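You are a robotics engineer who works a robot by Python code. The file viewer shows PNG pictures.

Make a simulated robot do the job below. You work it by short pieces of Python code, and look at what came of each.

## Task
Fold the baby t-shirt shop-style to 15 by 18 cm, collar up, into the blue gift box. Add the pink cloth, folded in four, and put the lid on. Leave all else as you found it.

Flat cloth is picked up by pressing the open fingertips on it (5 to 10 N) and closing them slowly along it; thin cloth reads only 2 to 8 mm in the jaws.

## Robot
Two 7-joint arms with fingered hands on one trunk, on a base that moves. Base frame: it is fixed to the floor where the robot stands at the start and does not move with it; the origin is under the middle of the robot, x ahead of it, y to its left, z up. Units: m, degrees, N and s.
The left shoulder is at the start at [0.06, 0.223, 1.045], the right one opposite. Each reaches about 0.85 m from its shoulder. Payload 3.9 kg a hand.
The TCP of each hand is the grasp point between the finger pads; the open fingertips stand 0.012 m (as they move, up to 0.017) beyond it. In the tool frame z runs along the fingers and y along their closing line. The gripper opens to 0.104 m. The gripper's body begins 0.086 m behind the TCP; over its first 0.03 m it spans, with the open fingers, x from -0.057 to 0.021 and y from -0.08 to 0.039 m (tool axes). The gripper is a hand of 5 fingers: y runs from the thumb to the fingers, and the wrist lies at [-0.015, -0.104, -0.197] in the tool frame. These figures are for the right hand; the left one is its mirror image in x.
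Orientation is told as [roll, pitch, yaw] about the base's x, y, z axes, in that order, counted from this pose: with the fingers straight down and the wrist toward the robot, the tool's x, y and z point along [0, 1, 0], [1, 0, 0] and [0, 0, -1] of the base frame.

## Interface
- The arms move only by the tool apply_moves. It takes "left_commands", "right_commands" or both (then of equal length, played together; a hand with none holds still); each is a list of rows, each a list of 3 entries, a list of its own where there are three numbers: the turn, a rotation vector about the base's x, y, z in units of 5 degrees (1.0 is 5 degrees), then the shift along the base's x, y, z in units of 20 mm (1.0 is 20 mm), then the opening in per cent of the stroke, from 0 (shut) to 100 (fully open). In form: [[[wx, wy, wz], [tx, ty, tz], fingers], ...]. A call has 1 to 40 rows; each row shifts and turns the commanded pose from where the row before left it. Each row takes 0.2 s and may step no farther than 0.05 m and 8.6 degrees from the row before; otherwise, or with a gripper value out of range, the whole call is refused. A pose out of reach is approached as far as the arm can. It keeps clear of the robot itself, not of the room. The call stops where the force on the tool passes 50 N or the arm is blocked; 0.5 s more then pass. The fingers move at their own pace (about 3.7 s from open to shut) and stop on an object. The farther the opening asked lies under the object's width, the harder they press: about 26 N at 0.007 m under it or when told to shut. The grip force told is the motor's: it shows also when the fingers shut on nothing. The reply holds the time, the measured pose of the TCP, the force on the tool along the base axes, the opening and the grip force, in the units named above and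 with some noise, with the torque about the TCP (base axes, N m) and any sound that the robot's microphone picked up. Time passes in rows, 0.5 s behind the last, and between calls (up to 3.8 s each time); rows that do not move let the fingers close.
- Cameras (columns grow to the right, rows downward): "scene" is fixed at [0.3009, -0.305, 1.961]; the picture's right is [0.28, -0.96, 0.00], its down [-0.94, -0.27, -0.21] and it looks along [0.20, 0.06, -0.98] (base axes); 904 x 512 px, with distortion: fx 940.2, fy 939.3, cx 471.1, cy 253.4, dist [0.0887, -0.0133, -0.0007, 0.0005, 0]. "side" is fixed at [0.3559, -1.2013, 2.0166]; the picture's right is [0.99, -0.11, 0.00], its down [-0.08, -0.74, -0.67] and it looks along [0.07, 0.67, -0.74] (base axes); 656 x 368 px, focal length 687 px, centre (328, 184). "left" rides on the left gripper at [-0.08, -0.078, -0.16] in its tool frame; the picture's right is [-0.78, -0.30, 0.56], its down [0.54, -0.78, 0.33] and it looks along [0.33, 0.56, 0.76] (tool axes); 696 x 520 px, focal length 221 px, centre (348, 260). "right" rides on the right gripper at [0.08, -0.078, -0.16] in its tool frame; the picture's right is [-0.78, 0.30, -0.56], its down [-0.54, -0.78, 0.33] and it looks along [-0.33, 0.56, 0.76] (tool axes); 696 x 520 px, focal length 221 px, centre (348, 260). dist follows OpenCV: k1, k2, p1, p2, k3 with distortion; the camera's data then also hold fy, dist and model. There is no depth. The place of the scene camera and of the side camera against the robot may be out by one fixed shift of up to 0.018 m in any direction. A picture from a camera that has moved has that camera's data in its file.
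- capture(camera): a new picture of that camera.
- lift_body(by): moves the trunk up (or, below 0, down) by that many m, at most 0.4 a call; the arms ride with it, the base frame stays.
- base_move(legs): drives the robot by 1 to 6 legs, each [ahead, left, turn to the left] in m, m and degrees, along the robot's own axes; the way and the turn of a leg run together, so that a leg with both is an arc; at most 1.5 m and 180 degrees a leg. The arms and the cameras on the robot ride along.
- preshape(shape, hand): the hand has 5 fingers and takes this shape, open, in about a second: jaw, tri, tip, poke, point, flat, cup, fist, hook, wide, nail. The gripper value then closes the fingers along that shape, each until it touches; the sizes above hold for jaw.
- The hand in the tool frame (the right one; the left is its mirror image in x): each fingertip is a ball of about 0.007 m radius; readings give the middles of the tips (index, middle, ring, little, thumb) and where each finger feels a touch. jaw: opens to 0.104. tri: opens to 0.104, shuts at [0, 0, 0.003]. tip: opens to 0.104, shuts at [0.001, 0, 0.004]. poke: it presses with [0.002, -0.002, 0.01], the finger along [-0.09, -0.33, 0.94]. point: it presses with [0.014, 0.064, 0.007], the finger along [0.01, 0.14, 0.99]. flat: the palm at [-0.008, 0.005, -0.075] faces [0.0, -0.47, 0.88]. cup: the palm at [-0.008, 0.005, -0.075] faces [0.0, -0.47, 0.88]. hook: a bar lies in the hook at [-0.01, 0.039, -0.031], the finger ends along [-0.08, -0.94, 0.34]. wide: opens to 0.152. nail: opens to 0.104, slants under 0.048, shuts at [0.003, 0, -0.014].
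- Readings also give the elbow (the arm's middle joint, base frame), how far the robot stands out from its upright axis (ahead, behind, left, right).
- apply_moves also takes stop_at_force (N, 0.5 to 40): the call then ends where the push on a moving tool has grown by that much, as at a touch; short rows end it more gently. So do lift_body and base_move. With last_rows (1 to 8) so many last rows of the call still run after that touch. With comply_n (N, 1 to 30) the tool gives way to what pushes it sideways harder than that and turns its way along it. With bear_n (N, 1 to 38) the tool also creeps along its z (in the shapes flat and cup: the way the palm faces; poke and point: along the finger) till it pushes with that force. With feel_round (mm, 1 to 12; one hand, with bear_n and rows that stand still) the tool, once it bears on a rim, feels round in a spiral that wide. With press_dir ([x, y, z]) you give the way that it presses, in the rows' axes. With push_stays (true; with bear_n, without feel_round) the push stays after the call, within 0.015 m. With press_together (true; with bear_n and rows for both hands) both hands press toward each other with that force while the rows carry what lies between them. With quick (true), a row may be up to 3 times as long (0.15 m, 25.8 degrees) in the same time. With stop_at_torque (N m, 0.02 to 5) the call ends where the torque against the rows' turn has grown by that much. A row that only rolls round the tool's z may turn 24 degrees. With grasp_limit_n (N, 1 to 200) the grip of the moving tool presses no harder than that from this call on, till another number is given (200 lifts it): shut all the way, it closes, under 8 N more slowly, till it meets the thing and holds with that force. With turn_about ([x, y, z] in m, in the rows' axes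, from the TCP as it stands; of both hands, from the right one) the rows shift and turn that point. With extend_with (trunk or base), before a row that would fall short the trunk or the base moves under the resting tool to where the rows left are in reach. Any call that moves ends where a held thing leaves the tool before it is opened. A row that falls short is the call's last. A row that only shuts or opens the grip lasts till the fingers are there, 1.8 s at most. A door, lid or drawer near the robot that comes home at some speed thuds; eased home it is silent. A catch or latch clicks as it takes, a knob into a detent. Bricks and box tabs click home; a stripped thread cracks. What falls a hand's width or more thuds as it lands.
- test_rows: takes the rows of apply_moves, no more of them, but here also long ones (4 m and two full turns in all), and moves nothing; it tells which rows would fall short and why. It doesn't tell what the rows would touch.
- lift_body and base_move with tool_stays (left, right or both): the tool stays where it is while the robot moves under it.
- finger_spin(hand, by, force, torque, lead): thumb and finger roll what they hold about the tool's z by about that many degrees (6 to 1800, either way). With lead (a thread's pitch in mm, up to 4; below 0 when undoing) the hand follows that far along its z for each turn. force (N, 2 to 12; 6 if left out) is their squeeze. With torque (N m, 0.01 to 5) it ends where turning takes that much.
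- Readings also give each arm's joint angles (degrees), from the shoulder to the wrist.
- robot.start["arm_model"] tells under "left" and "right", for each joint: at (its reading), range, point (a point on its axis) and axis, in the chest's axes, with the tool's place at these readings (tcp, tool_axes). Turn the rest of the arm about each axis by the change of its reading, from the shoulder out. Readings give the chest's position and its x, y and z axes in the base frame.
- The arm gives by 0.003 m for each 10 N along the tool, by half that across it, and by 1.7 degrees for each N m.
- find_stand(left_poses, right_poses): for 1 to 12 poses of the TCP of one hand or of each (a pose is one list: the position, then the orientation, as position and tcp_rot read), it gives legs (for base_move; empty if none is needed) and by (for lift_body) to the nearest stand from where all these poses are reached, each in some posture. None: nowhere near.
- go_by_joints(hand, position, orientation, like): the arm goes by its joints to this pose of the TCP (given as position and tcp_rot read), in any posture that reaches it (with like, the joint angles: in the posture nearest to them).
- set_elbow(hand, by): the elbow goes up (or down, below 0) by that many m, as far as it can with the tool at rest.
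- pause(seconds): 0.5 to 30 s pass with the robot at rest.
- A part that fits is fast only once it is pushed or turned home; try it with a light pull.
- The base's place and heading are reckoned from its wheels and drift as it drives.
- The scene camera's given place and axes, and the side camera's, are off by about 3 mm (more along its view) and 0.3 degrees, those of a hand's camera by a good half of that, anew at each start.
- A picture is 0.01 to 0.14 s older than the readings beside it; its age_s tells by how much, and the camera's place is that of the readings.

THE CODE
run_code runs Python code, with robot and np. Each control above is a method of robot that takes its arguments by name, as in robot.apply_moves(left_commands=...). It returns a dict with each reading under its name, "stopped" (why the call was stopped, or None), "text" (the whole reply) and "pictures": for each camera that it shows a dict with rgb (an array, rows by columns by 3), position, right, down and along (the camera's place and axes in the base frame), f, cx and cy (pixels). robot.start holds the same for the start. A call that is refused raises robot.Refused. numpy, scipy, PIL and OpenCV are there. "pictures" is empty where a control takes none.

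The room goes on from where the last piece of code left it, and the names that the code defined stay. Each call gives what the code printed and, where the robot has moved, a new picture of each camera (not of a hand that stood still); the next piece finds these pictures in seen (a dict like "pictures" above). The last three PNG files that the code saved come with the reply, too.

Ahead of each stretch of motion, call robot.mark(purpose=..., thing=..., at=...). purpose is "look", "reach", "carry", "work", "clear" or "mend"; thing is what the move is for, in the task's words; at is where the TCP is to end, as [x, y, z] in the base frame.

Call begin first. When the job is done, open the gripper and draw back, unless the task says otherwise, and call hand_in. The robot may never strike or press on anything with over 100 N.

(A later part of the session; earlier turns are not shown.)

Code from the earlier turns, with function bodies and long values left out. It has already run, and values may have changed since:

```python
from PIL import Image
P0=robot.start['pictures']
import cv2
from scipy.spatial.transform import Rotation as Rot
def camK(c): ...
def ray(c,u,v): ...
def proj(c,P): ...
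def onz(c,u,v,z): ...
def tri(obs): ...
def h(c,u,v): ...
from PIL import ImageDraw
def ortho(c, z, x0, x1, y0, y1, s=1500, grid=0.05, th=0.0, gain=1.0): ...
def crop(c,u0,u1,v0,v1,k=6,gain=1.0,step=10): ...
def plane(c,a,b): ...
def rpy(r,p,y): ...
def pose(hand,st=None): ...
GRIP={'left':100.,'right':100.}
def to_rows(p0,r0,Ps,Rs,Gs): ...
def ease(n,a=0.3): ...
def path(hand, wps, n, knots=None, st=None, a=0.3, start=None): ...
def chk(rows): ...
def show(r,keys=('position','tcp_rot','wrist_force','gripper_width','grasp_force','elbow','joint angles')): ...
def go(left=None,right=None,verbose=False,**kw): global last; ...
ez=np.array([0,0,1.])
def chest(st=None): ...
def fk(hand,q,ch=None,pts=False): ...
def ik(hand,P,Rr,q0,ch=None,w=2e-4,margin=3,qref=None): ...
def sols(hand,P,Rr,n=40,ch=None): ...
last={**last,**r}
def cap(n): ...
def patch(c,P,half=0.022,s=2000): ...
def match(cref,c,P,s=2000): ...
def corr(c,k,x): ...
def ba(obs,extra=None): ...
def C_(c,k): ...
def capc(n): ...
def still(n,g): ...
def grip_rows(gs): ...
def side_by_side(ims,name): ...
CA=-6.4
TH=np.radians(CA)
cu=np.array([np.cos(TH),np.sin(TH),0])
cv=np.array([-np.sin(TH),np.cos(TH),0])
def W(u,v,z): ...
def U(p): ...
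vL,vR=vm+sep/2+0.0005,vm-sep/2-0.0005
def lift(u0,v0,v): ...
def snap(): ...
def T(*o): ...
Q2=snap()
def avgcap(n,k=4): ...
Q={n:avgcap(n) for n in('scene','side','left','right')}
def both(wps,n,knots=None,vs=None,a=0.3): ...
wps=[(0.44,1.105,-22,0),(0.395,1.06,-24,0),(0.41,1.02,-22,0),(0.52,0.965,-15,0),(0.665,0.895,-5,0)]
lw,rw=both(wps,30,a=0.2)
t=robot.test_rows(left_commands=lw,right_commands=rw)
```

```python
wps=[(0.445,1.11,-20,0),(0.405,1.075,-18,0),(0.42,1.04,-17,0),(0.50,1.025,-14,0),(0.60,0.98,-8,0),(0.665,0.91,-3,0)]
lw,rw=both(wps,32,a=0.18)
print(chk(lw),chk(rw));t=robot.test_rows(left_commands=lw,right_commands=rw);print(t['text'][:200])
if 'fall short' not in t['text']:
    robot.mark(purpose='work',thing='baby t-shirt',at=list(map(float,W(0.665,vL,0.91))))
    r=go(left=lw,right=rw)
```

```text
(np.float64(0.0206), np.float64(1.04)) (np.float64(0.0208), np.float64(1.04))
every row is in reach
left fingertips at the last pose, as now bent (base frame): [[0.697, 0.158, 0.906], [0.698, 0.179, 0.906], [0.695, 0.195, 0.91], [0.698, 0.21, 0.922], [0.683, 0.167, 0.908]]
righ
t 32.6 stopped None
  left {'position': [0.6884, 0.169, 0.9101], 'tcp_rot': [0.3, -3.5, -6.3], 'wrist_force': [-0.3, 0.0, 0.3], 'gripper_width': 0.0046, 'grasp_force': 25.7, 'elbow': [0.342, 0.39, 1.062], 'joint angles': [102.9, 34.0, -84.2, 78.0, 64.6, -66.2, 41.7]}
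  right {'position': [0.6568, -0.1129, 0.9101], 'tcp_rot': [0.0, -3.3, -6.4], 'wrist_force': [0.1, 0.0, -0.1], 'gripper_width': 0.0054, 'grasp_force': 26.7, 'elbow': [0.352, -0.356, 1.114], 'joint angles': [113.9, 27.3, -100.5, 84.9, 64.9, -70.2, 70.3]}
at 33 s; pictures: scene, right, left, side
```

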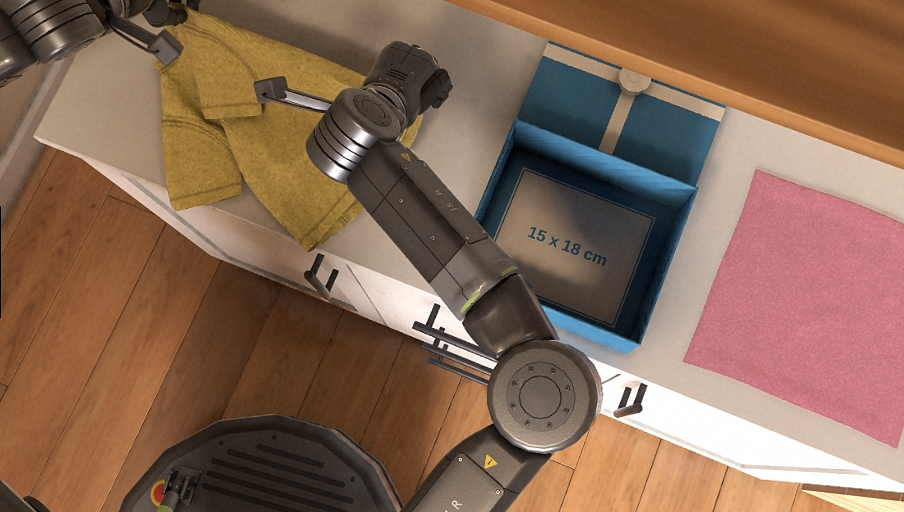

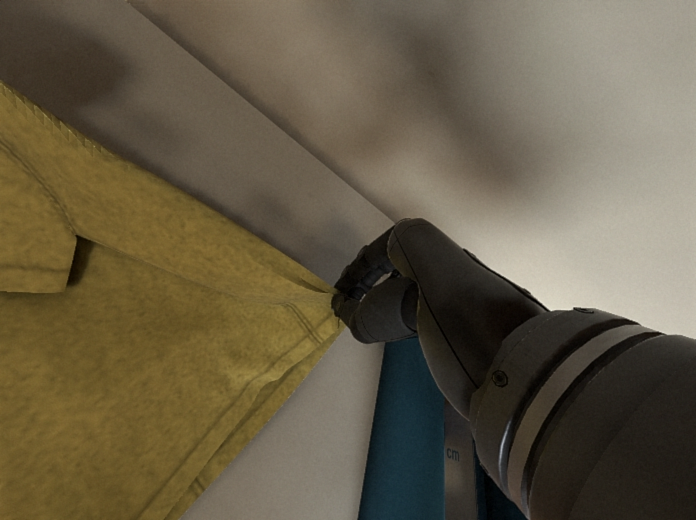

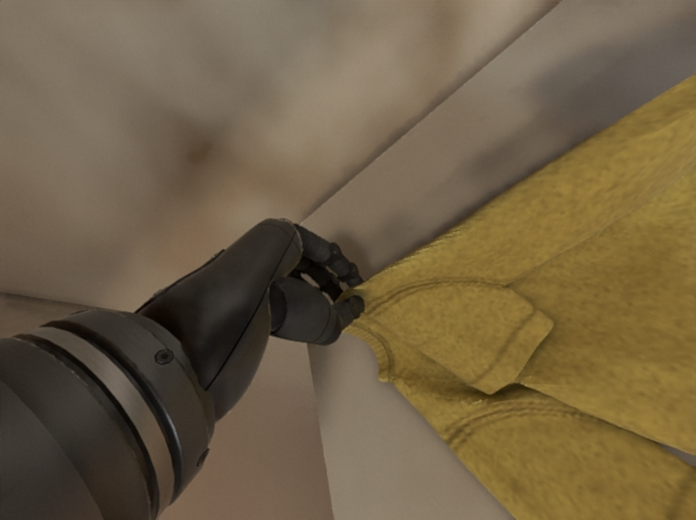

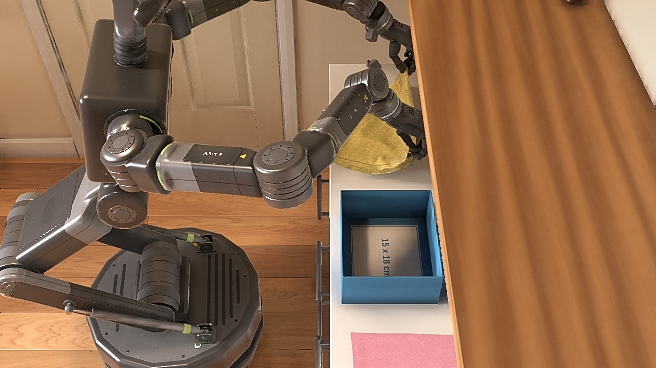

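```python
robot.mark(purpose='work',thing='baby t-shirt',at=list(map(float,W(0.705,vR,0.838))))
lw,rw=both([(0.69,0.87,0,0),(0.705,0.838,3,0)],9)
r=go(left=lw,right=rw)
robot.mark(purpose='mend',thing='baby t-shirt',at=list(map(float,W(0.68,vR-0.005,0.885))))
rw=grip_rows([14,28])+[]
GRIP['right']=28
rw+=path('right',[(W(0.70,vR,0.86),None,32),(W(0.68,vR-0.005,0.885),rpy(0,0,CA),34)],7)
r=go(right=rw)
```

```text
t 35.0 stopped None
  left {'position': [0.7275, 0.1652, 0.8377], 'tcp_rot': [-0.2, 3.3, -6.4], 'wrist_force': [-0.3, 0.0, 0.0], 'gripper_width': 0.0046, 'grasp_force': 26.1, 'elbow': [0.368, 0.336, 1.032], 'joint angles': [97.1, 23.7, -84.0, 56.4, 69.2, -62.4, 29.8]}
  right {'position': [0.6955, -0.117, 0.8386], 'tcp_rot': [-0.1, 3.1, -6.2], 'wrist_force': [-0.3, 0.1, -0.2], 'gripper_width': 0.0054, 'grasp_force': 26.4, 'elbow': [0.372, -0.322, 1.074], 'joint angles': [106.1, 20.9, -101.4, 67.3, 69.6, -64.1, 59.9]}
t 38.3 stopped None
  left {'position': [0.7277, 0.1646, 0.8376], 'tcp_rot': [-0.2, 3.3, -6.4], 'wrist_force': [-0.2, 0.0, 0.2], 'gripper_width': 0.0046, 'grasp_force': 25.7, 'elbow': [0.368, 0.335, 1.032], 'joint angles': [97.1, 23.5, -84.0, 56.2, 69.2, -62.3, 29.6]}
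  right {'position': [0.6708, -0.1197, 0.8845], 'tcp_rot': [0.1, 0.3, -6.3], 'wrist_force': [0.0, 0.3, 0.0], 'gripper_width': 0.0356, 'grasp_force': 0.0, 'elbow': [0.358, -0.347, 1.103], 'joint angles': [111.6, 25.6, -101.6, 78.3, 68.5, -67.7, 65.5]}
at 38 s; pictures: scene, right, left, side
```

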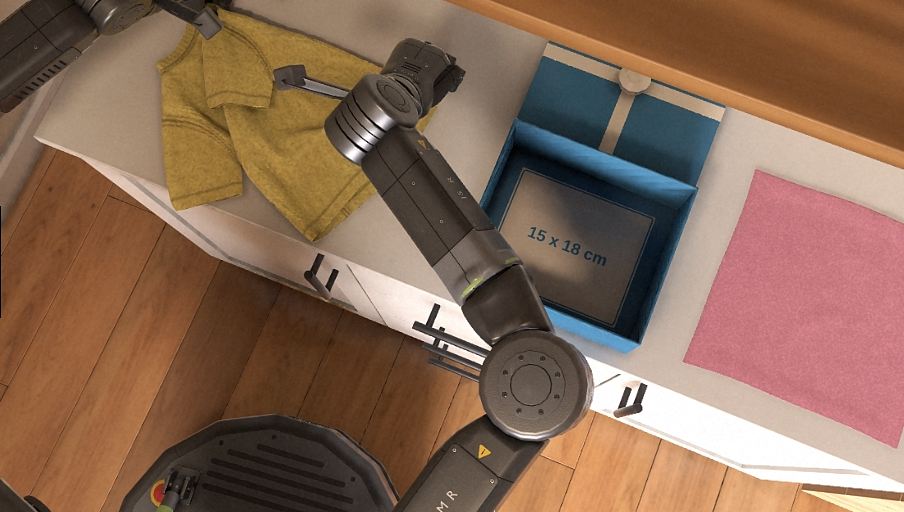

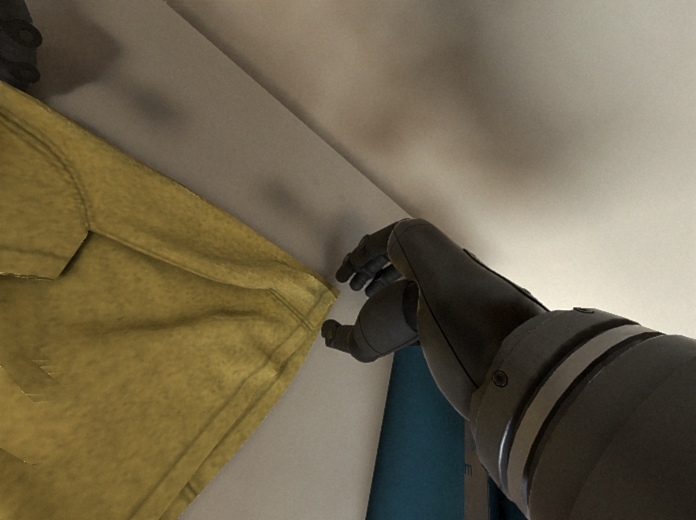

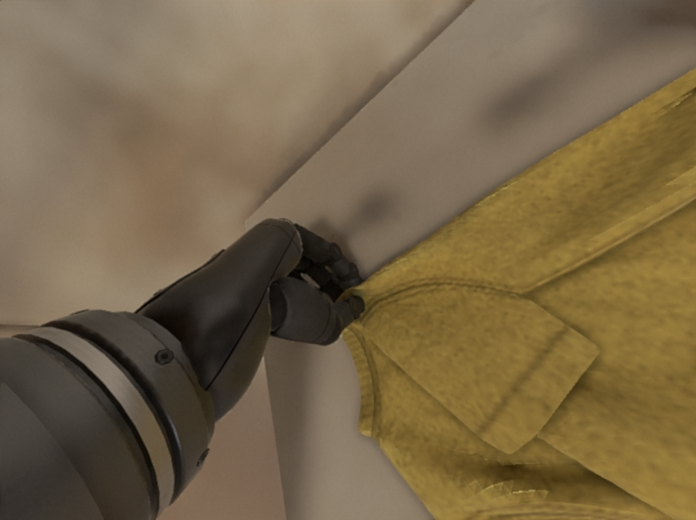

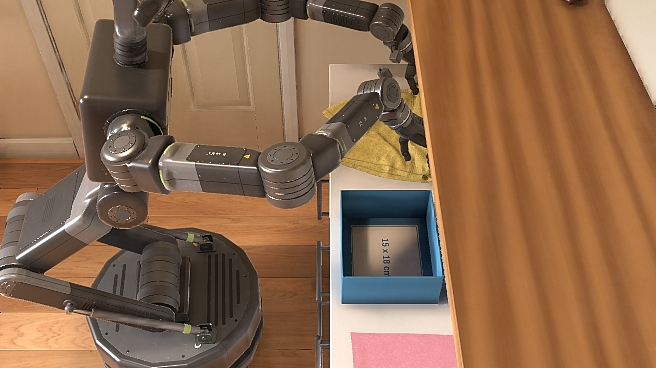

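```python
def snap(k=3): return {n:avgcap(n,k) for n in('scene','side','left','right')}
def orthos(Q,box,names=('scene','right','left'),z=0.826,s=2200,gains={'scene':1.25,'right':1.6,'left':1.4,'side':1.2}):
    for n in names: ortho(Q[n],z,*box,s=s,th=TH,gain=gains[n]).save(f'o_{n}.png')
Q=snap();orthos(Q,(0.40,0.80,-0.15,0.35),s=2400)
```

```text
at 38 s; pictures: o_scene.png, o_right.png, o_left.png
```

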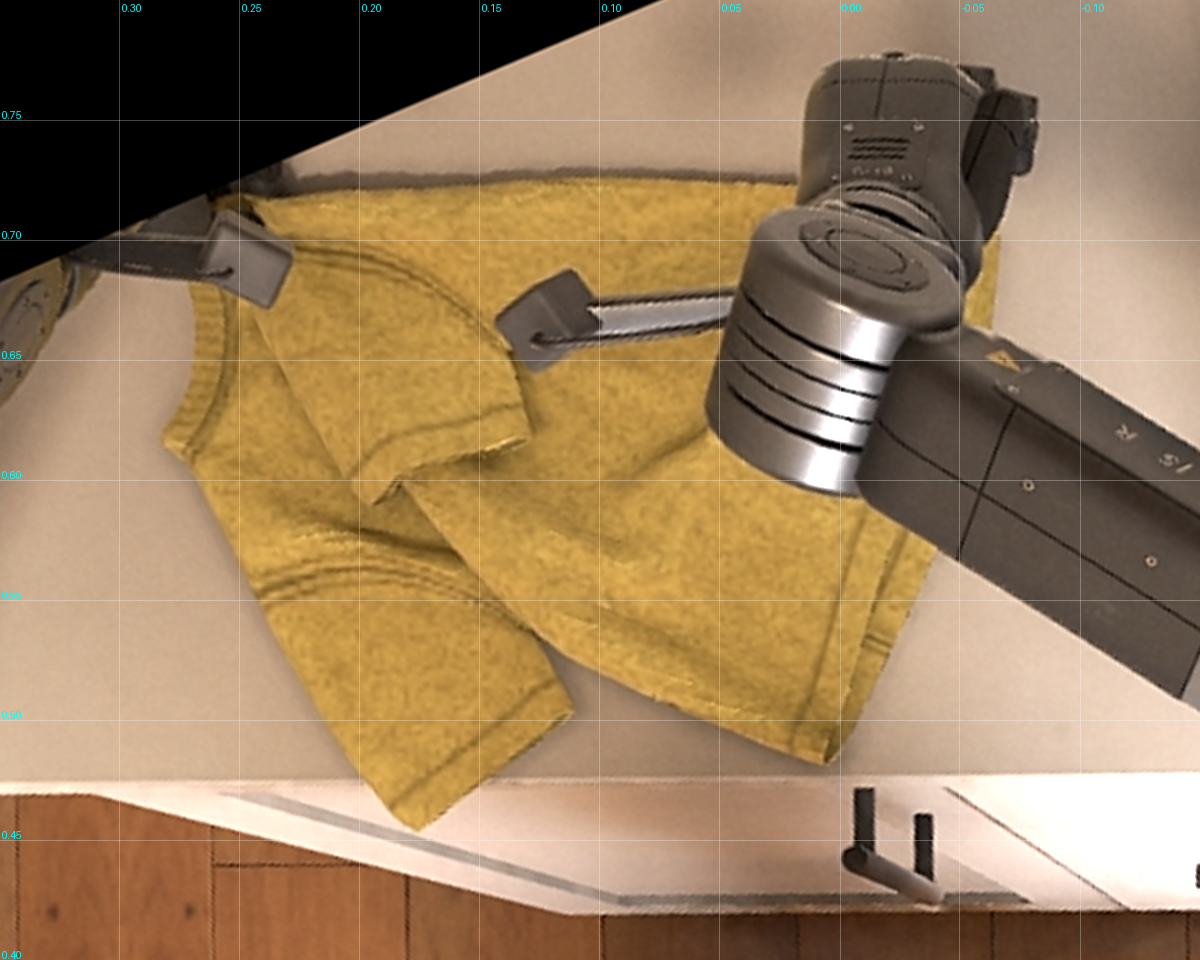

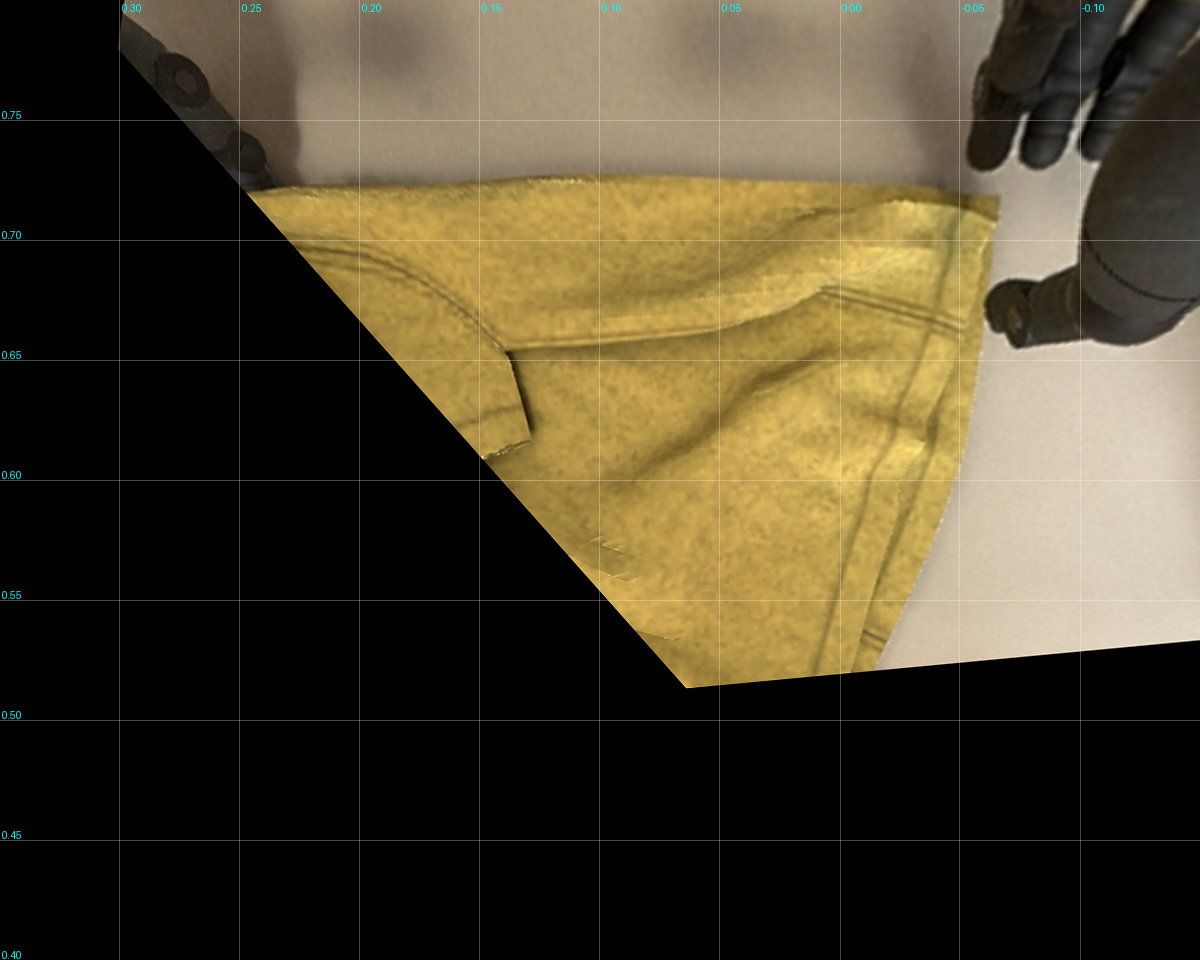

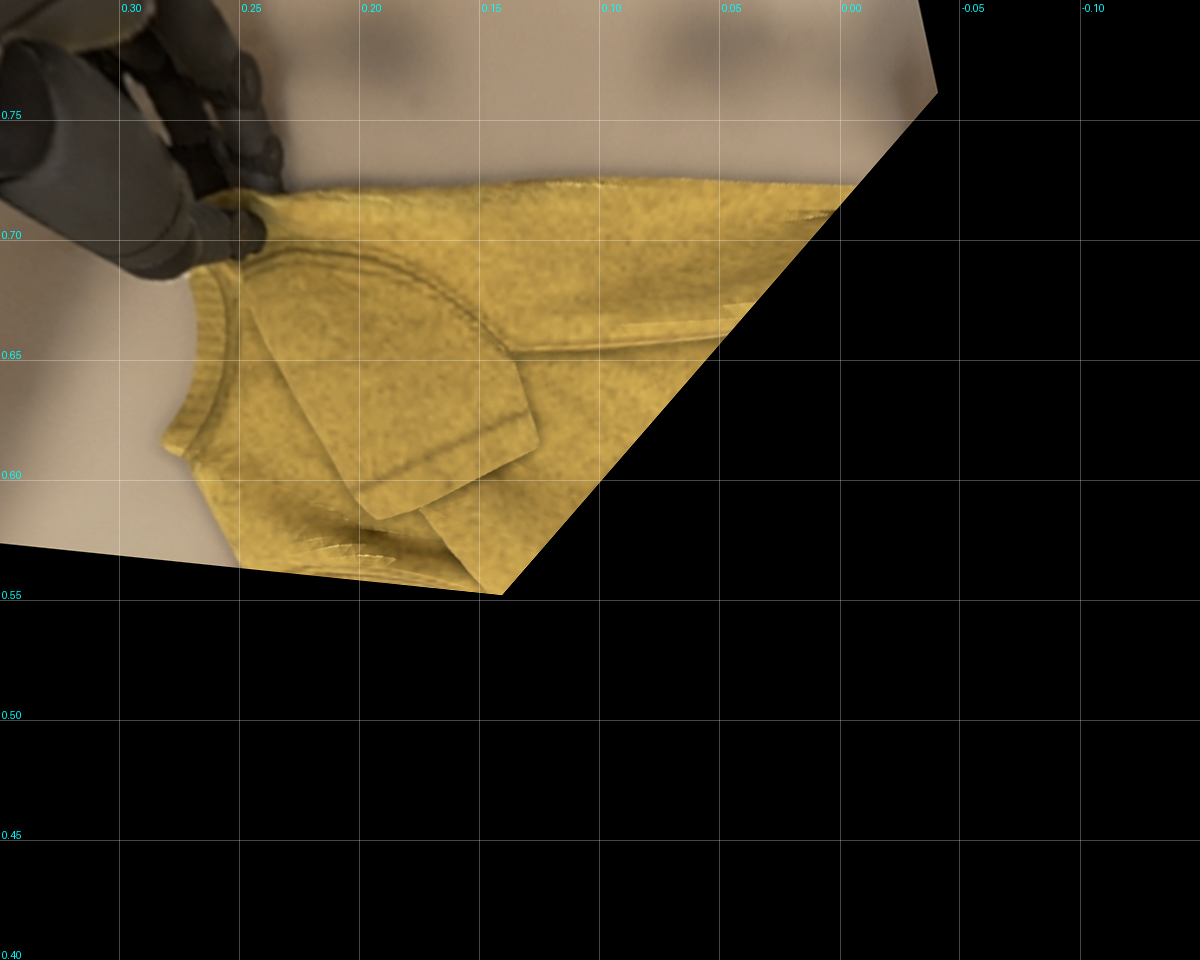

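```python
def pinch(hands,g0,force=6,n_press=4):
    gs=[g for g in np.arange(g0-5,11,-5)]+[0,0,0]
    kw={h:still(n_press,g0)+grip_rows(gs) for h in hands}
    return go(**kw,bear_n=force)
robot.mark(purpose='mend',thing='baby t-shirt',at=list(map(float,W(0.669,-0.018,0.833))))
r=go(right=path('right',[(W(0.670,-0.020,0.858),rpy(0,0,-20),33),(W(0.669,-0.018,0.838),rpy(0,0,-21),33)],8))
r=pinch(['right'],33,force=5.5,n_press=6)
```

```text
t 40.2 stopped None
  left {'position': [0.7276, 0.1647, 0.8377], 'tcp_rot': [-0.2, 3.3, -6.4], 'wrist_force': [0.0, 0.1, 0.1], 'gripper_width': 0.0046, 'grasp_force': 25.8, 'elbow': [0.368, 0.336, 1.032], 'joint angles': [97.1, 23.5, -84.0, 56.2, 69.2, -62.3, 29.7]}
  right {'position': [0.663, -0.0921, 0.8381], 'tcp_rot': [0.1, -0.2, -21.1], 'wrist_force': [-0.1, 0.0, 0.0], 'gripper_width': 0.0359, 'grasp_force': 0.1, 'elbow': [0.375, -0.308, 1.082], 'joint angles': [107.5, 18.4, -103.6, 76.7, 61.8, -75.1, 86.0]}
t 44.5 stopped None
  left {'position': [0.7274, 0.1649, 0.8381], 'tcp_rot': [-0.2, 3.3, -6.4], 'wrist_force': [0.1, 0.2, -0.1], 'gripper_width': 0.0046, 'grasp_force': 25.8, 'elbow': [0.368, 0.335, 1.032], 'joint angles': [97.1, 23.4, -84.0, 56.0, 69.2, -62.3, 29.6]}
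  right {'position': [0.6626, -0.092, 0.8338], 'tcp_rot': [0.0, -0.1, -21.1], 'wrist_force': [-1.1, 0.1, 4.7], 'gripper_width': 0.0, 'grasp_force': 26.5, 'elbow': [0.375, -0.307, 1.079], 'joint angles': [106.9, 18.2, -103.5, 76.3, 61.5, -75.0, 85.9]}
at 45 s; pictures: scene, right, side
```

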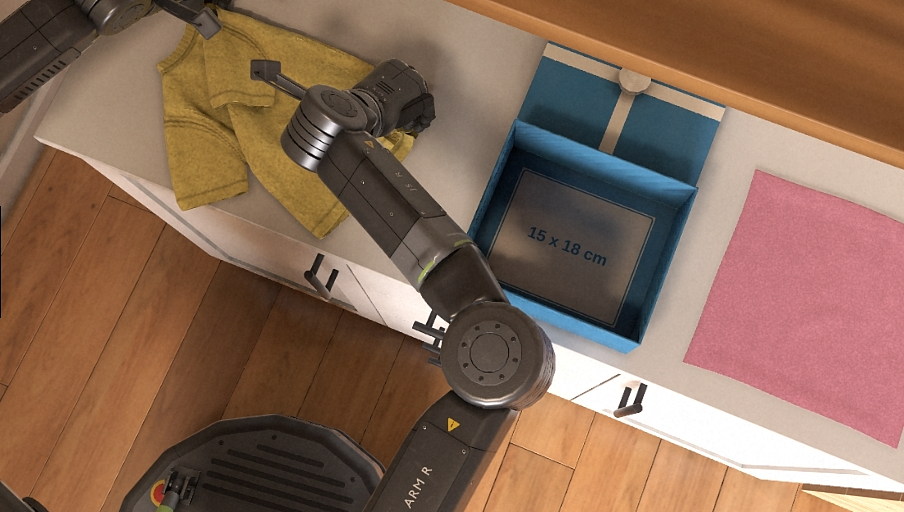

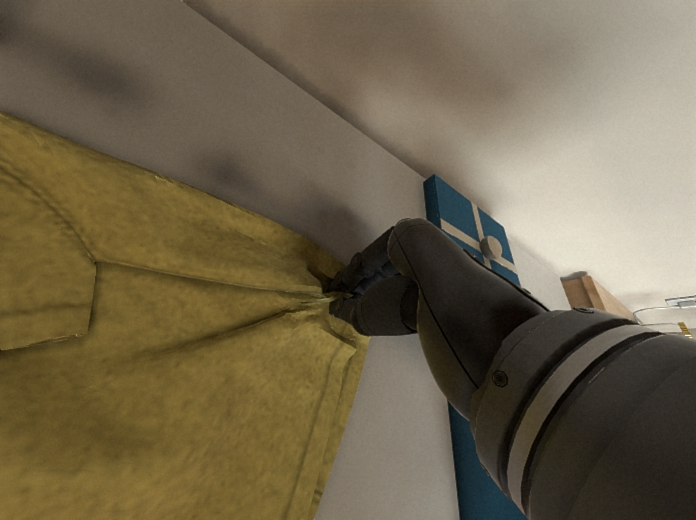

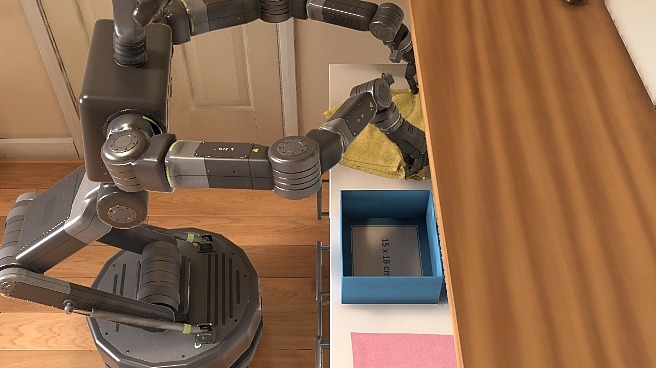

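```python
print(last['text'])
c=avgcap('right');crop(c,260,420,220,370,k=8,step=20,gain=2.2).save('a.png')
c=avgcap('side');crop(c,380,440,130,195,k=14,step=10,gain=1.3).save('b.png')
```

```text
time_s: 44.5
left_position: [0.7274, 0.1649, 0.8381]
left_tcp_rot: [-0.2, 3.3, -6.4]
left_wrist_force: [0.1, 0.2, -0.1]
left_mean force: [0.05, 0.12, 0.11]
left_torque: [-0.05, -0.01, -0.02]
left_gripper_width: 0.0046
left_grasp_force: 25.8
left_shape: jaw
left_fingertips: [[-0.0102, 0.0103, 0.0038], [0.0116, 0.0084, 0.004], [0.0268, 0.0037, 0.0005], [0.0423, 0.0055, -0.0116], [-0.0031, -0.0053, 0.001]]
left_joint angles: [97.1, 23.4, -84.0, 56.0, 69.2, -62.3, 29.6]
left_elbow: [0.368, 0.335, 1.032]
right_position: [0.6626, -0.092, 0.8338]
right_tcp_rot: [0.0, -0.1, -21.1]
right_wrist_force: [-1.1, 0.1, 4.7]
right_mean force: [-0.21, -0.08, 4.9]
right_torque: [0.03, 0.01, 0.01]
right_gripper_width: 0.0
right_grasp_force: 26.5
right_shape: jaw
right_fingertips: [[0.0085, 0.0055, 0.0055], [-0.0125, 0.0037, 0.003], [-0.0267, 0.0001, 0.0006], [-0.0428, 0.0025, -0.0132], [-0.0003, -0.0051, 0.0034]]
right_joint angles: [106.9, 18.2, -103.5, 76.3, 61.5, -75.0, 85.9]
right_elbow: [0.375, -0.307, 1.079]
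right joints allow a turn about the tool's z of: [60.0, -110.0]
trunk travel left (down, up): [-0.17, 0.221]
robot x, y, heading: [0.0056, 0.0018, 0.1]
stands out: [0.78, 0.42, 0.41, 0.38]
chest position: [0.0233, 0.0004, 1.0517]
chest axes: [[0.9843, -0.0001, -0.1763], [0.0, 1.0, -0.0004], [0.1763, 0.0004, 0.9843]]
at 45 s; pictures: a.png, b.png
```

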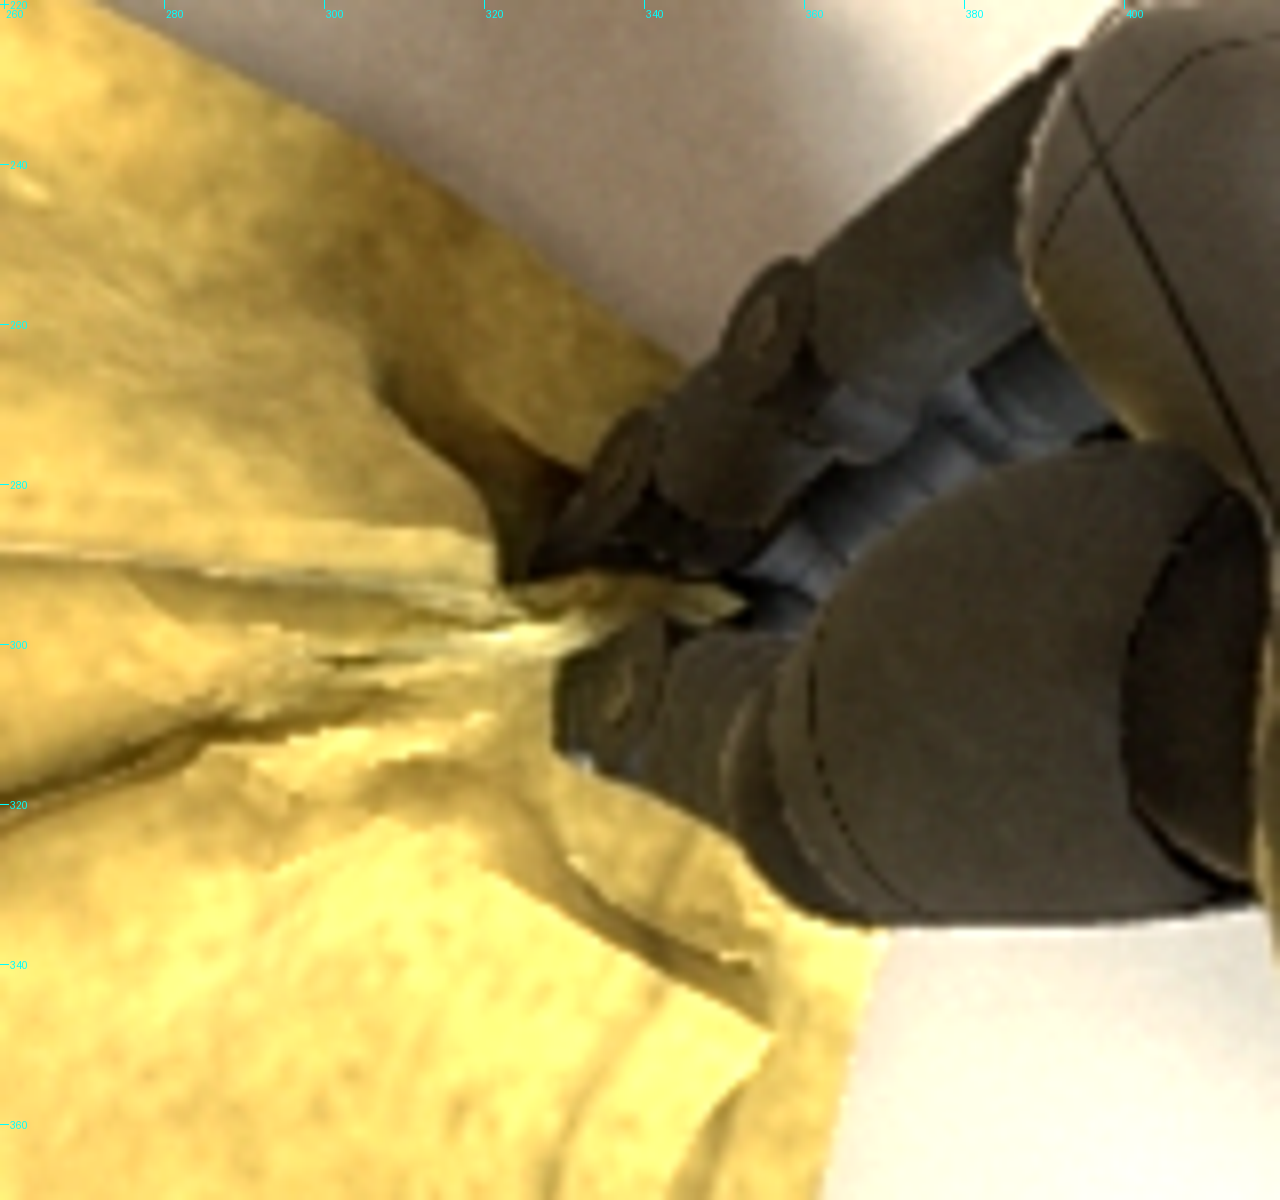

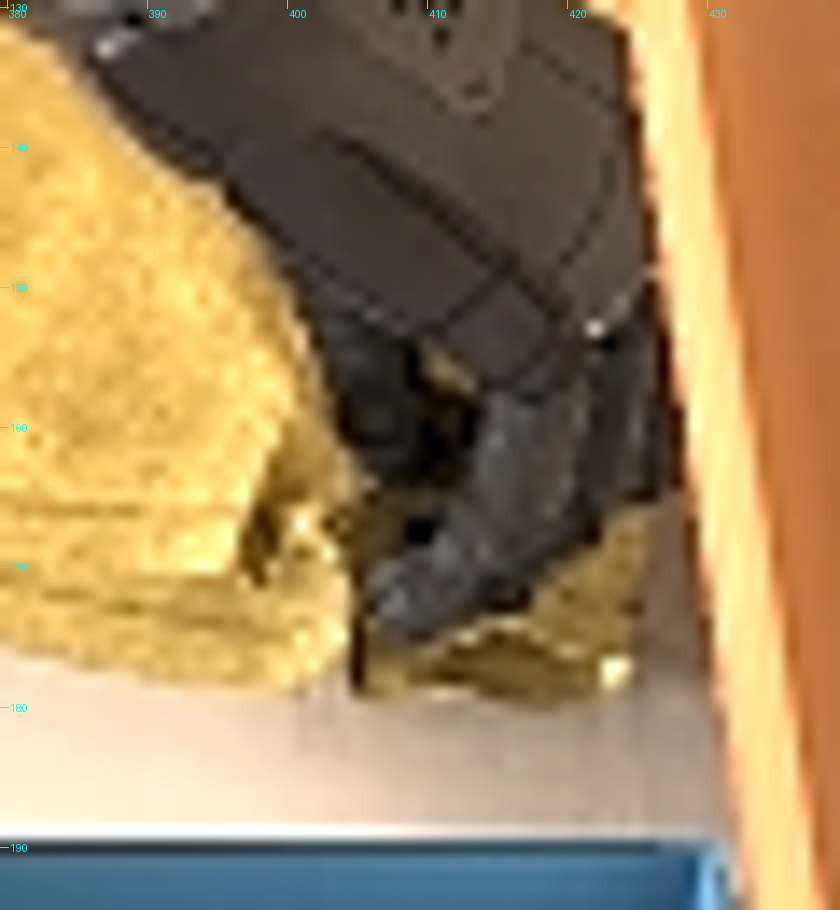

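```python
robot.mark(purpose='mend',thing='baby t-shirt',at=list(map(float,W(0.735,-0.03,0.885))))
r=go(right=path('right',[(W(0.675,-0.019,0.862),rpy(0,-1,-17),0),(W(0.70,-0.024,0.885),rpy(0,-4,-11),0),(W(0.735,-0.03,0.885),rpy(0,-8,CA),0)],12))
```

```text
t 47.1 stopped None
  left {'position': [0.7277, 0.1645, 0.8376], 'tcp_rot': [-0.2, 3.3, -6.4], 'wrist_force': [0.3, -0.1, 0.2], 'gripper_width': 0.0046, 'grasp_force': 26.3, 'elbow': [0.367, 0.335, 1.032], 'joint angles': [96.9, 23.5, -84.0, 56.1, 69.1, -62.2, 29.6]}
  right {'position': [0.7276, -0.1121, 0.8822], 'tcp_rot': [0.1, -8.0, -6.5], 'wrist_force': [-0.2, 0.4, -0.1], 'gripper_width': 0.0, 'grasp_force': 26.5, 'elbow': [0.37, -0.319, 1.089], 'joint angles': [108.4, 20.4, -101.7, 68.2, 60.3, -60.8, 65.8]}
at 47 s; pictures: scene, right, side
```

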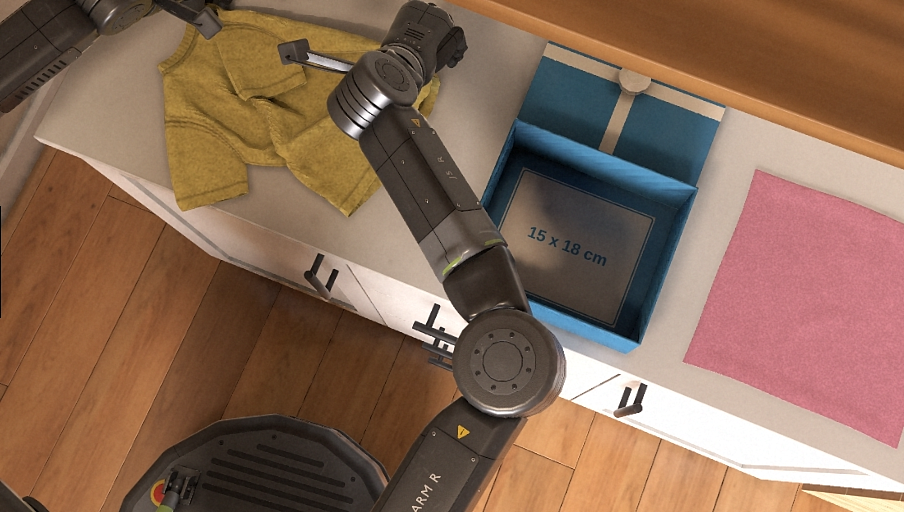

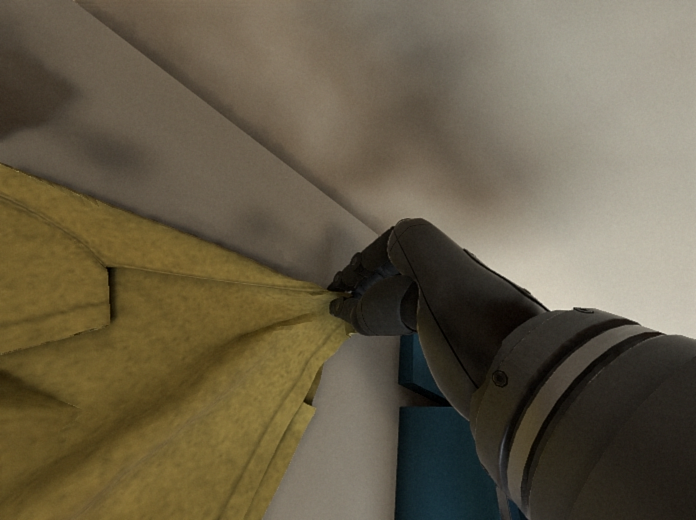

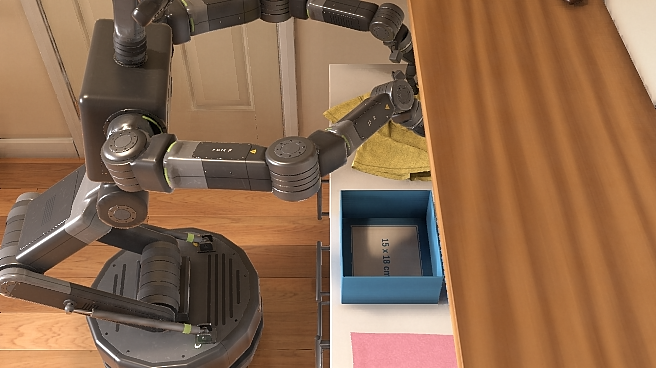

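```python
vR=vL-0.279
def two(wl,wr,n,knots=None,a=0.25):
    if knots is None:
        P=np.array([U(last['left_position'])]+[w[:3] for w in wl]);d=np.linalg.norm(np.diff(P,axis=0),axis=1)
        P=np.array([U(last['right_position'])]+[w[:3] for w in wr]);d=d+np.linalg.norm(np.diff(P,axis=0),axis=1)+1e-4
        knots=np.r_[0,np.cumsum(d)]/d.sum()
    return [path(hd,[(W(*w[:3]),w[3],w[4]) for w in ww],n,knots,a=a) for hd,ww in(('left',wl),('right',wr))]
def Rp(p,y=0,r=0): return Rot.from_euler('z',CA,degrees=True)*rpy(r,p,y)
def safe_go(lw=None,rw=None,mark=None,**kw):
    a={}
    if lw is not None:a['left_commands']=lw
    if rw is not None:a['right_commands']=rw
    t=robot.test_rows(**a)
    if 'fall short' in t['text']:
        print('NOT RUN:',t['text']);return None
    if mark:robot.mark(purpose=mark[0],thing=mark[1],at=list(map(float,mark[2])))
    return go(left=lw,right=rw,**kw)
lw,rw=two([(0.675,vL,0.92,Rp(-4),0),(0.58,vL,1.035,Rp(-12),0),(0.49,vL,1.105,Rp(-18),0)],
          [(0.70,vR,0.98,Rp(-12),0),(0.59,vR,1.099,Rp(-20),0),(0.49,vR,1.17,Rp(-26),0)],22)
r=safe_go(lw,rw,('mend','baby t-shirt',W(0.49,vR,1.17)))
```

```text
t 52.1 stopped None
  left {'position': [0.5144, 0.1893, 1.1057], 'tcp_rot': [0.1, -18.2, -6.4], 'wrist_force': [-0.7, -0.6, 0.1], 'gripper_width': 0.0046, 'grasp_force': 26.4, 'elbow': [0.254, 0.474, 1.128], 'joint angles': [121.2, 53.2, -71.5, 116.7, 70.8, -85.9, 56.3]}
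  right {'position': [0.4832, -0.0879, 1.1705], 'tcp_rot': [-0.2, -25.9, -6.5], 'wrist_force': [0.2, 0.8, -0.3], 'gripper_width': 0.0, 'grasp_force': 26.4, 'elbow': [0.266, -0.379, 1.247], 'joint angles': [144.1, 31.8, -86.7, 113.4, 71.9, -96.0, 84.0]}
at 52 s; pictures: scene, right, left, side
```

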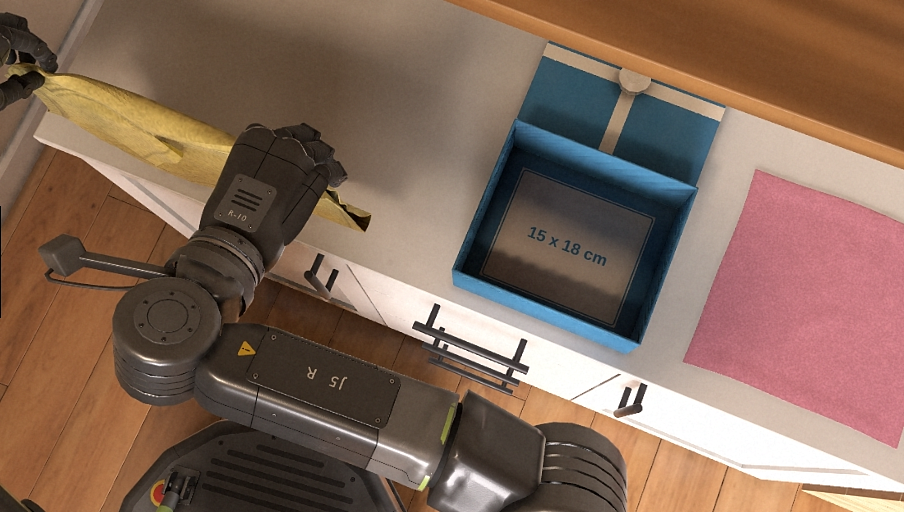

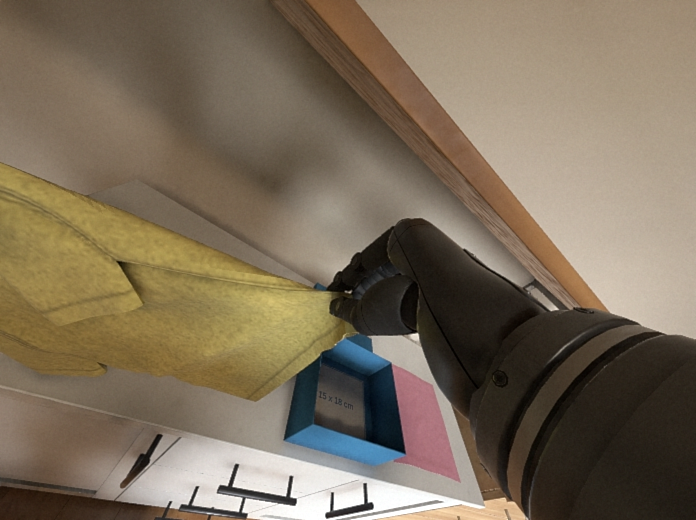

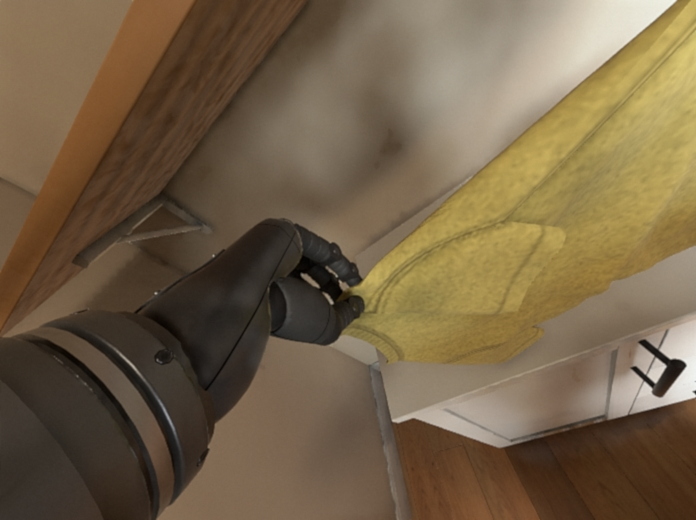

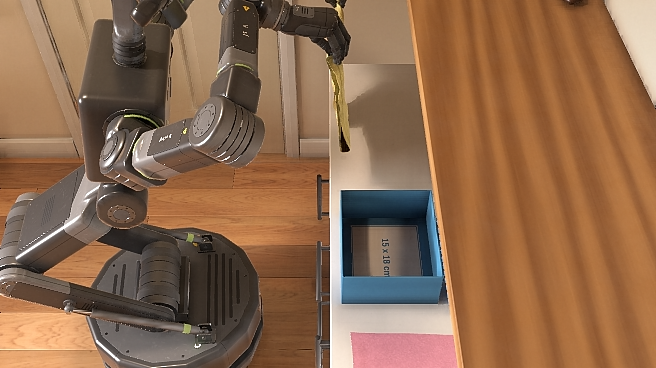

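```python
def vortho(c,u,v0,v1,z0,z1,s=2000,gain=1.3):
    Wd=int((v1-v0)*s);H=int((z1-z0)*s)
    vv=v1-(np.arange(Wd)+.5)/s;zz=z1-(np.arange(H)+.5)/s
    Z,V=np.meshgrid(zz,vv,indexing='ij');P=u*cu+V.ravel()[:,None]*cv+Z.ravel()[:,None]*ez
    uv=proj(c,P).astype(np.float32);uv[((P-c['position'])@np.array(c['along']))<0.02]=-10
    im=cv2.remap(c['rgb'],uv[:,0].reshape(H,Wd),uv[:,1].reshape(H,Wd),cv2.INTER_CUBIC)
    I=Image.fromarray(np.clip(im*gain,0,255).astype(np.uint8));d=ImageDraw.Draw(I,'RGBA')
    for z in np.arange(np.ceil(z0/.05)*.05,z1,.05):d.line([(0,(z1-z)*s),(Wd,(z1-z)*s)],fill=(255,255,255,70));d.text((2,(z1-z)*s-11),f'{z:.2f}',fill=(0,255,255,255))
    for v in np.arange(np.ceil(v0/.05)*.05,v1,.05):d.line([((v1-v)*s,0),((v1-v)*s,H)],fill=(255,255,255,70));d.text(((v1-v)*s+2,2),f'{v:.2f}',fill=(0,255,255,255))
    return I
Q=snap()
side_by_side([vortho(Q['left'],0.49,-0.1,0.32,0.8,1.2),vortho(Q['right'],0.49,-0.1,0.32,0.8,1.2)],'a.png')
side_by_side([crop(Q['side'],310,370,50,160,k=8),crop(Q['scene'],300,390,170,250,k=10)],'b.png')
print('hem corner',T(('right',254,401),('side',345,151),('scene',365,229)))
```

```text
hem corner (array([ 0.5052, -0.0664,  0.9216]), array([0.0037, 0.0049, 0.0013]))
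at 54 s; pictures: a.png, b.png
```

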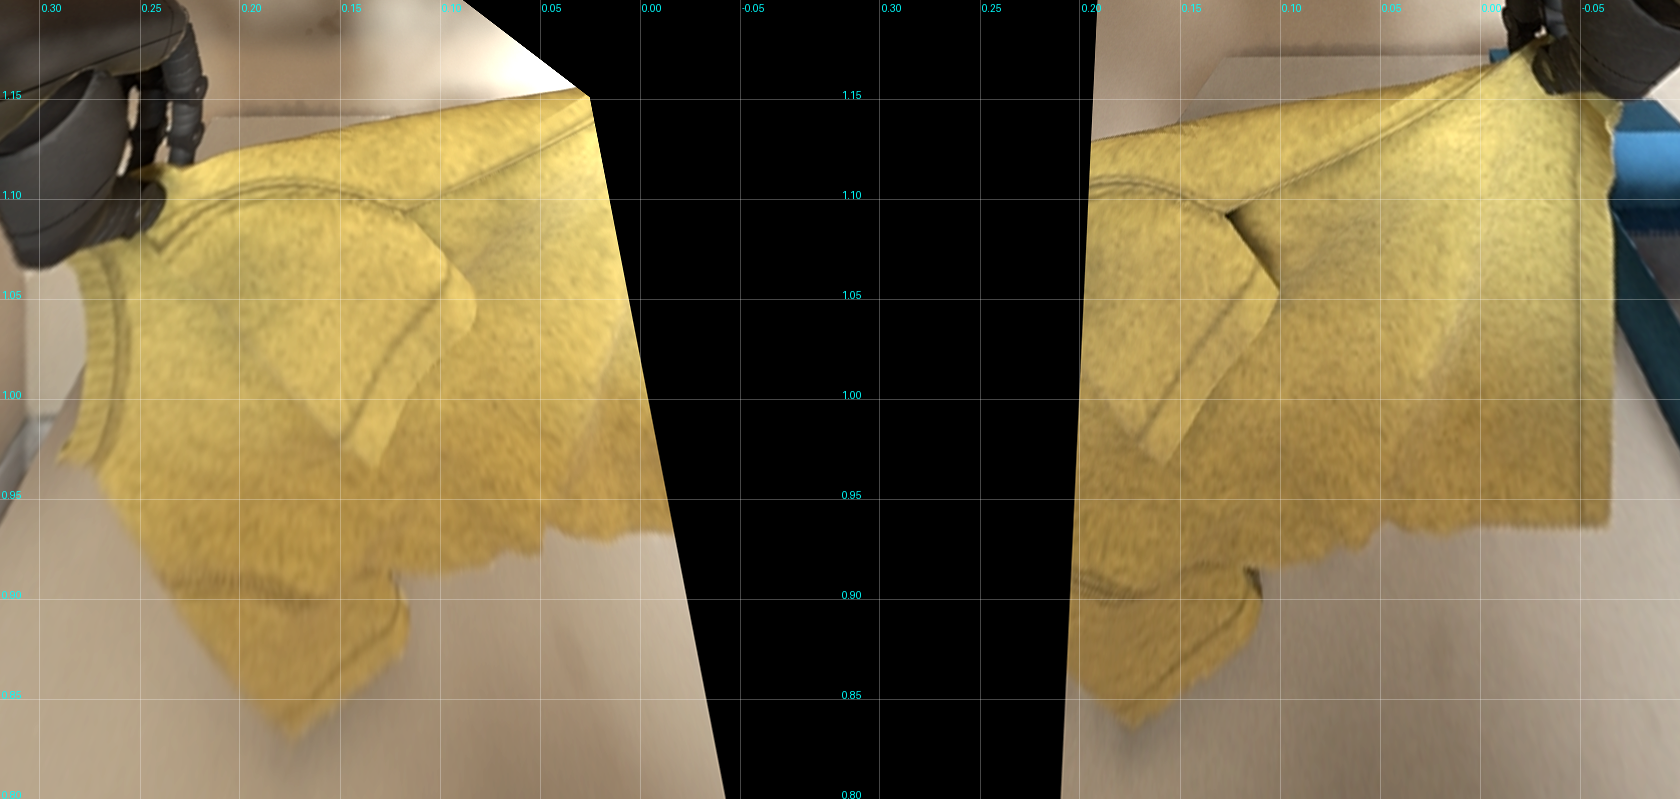

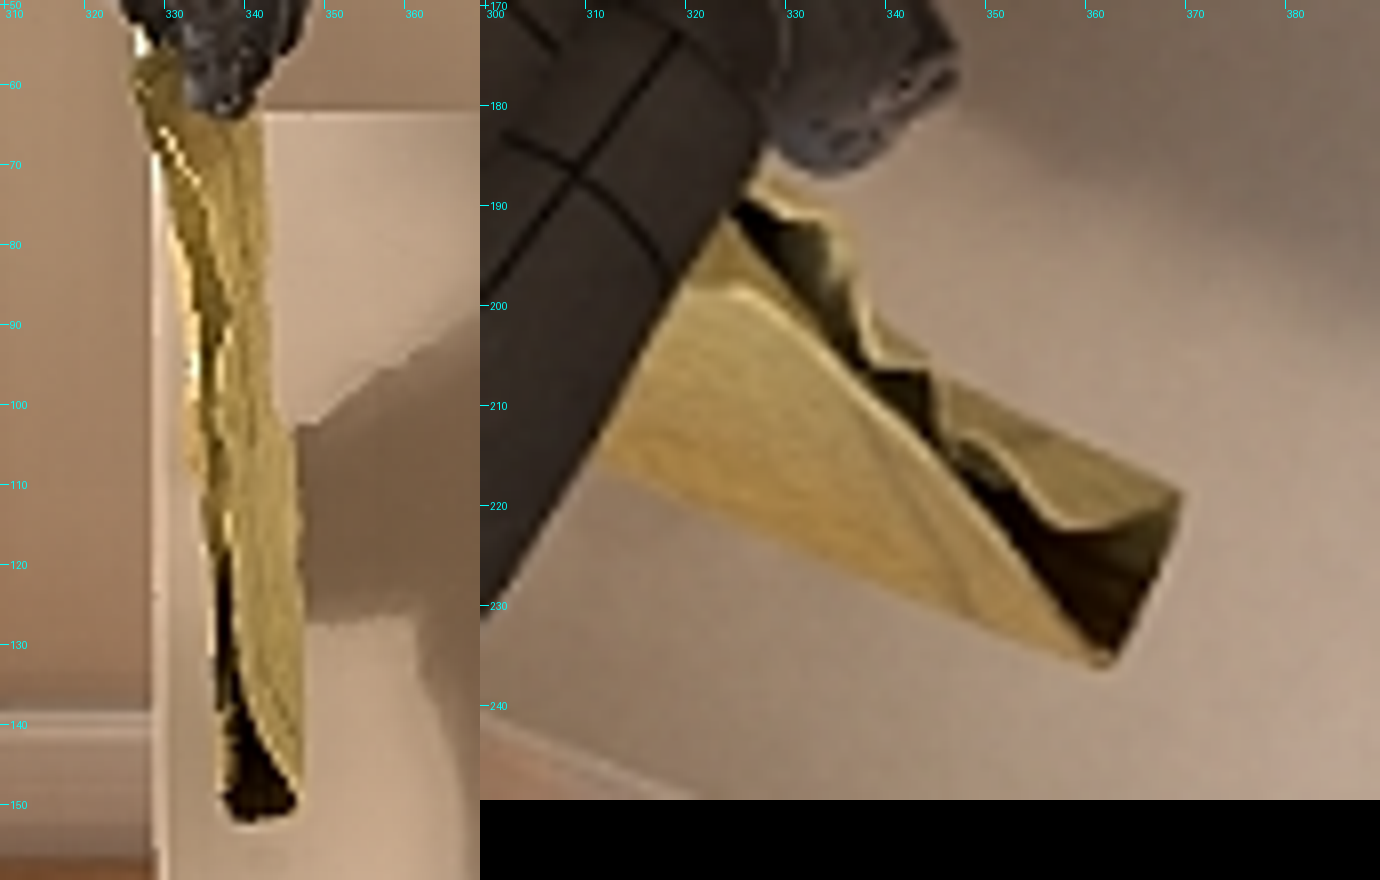

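```python
wl=[(0.452,vL,1.085,Rp(-19),0),(0.445,vL,1.03,Rp(-18),0),(0.475,vL,0.995,Rp(-16),0),(0.55,vL,0.972,Rp(-11),0),(0.63,vL,0.925,Rp(-5),0),(0.70,vL,0.87,Rp(-1),0),(0.735,vL,0.838,Rp(2),0)]
wr=[(0.452,vR,1.144,Rp(-26),0),(0.445,vR,1.088,Rp(-25),0),(0.477,vR,1.053,Rp(-22),0),(0.576,vR,1.024,Rp(-15),0),(0.676,vR,0.96,Rp(-10),0),(0.753,vR,0.894,Rp(-10),0),(0.784,vR,0.868,Rp(-12),0)]
lw,rw=two(wl,wr,34,a=0.18);print(chk(lw),chk(rw))
r=safe_go(lw,rw,('work','baby t-shirt',W(0.784,vR,0.868)))
```

```text
(np.float64(0.0192), np.float64(1.03)) (np.float64(0.021), np.float64(1.45))
t 61.4 stopped None
  left {'position': [0.7577, 0.1608, 0.8378], 'tcp_rot': [0.1, 2.1, -6.3], 'wrist_force': [0.1, 0.1, 0.4], 'gripper_width': 0.0046, 'grasp_force': 25.6, 'elbow': [0.378, 0.3, 1.03], 'joint angles': [96.7, 17.0, -81.5, 43.4, 69.4, -60.0, 22.8]}
  right {'position': [0.7758, -0.1216, 0.8674], 'tcp_rot': [-0.1, -12.4, -6.2], 'wrist_force': [-0.2, 0.5, -0.2], 'gripper_width': 0.0, 'grasp_force': 26.1, 'elbow': [0.379, -0.293, 1.07], 'joint angles': [105.1, 15.7, -102.4, 55.5, 57.8, -52.7, 61.9]}
at 61 s; pictures: scene, right, left, side
```

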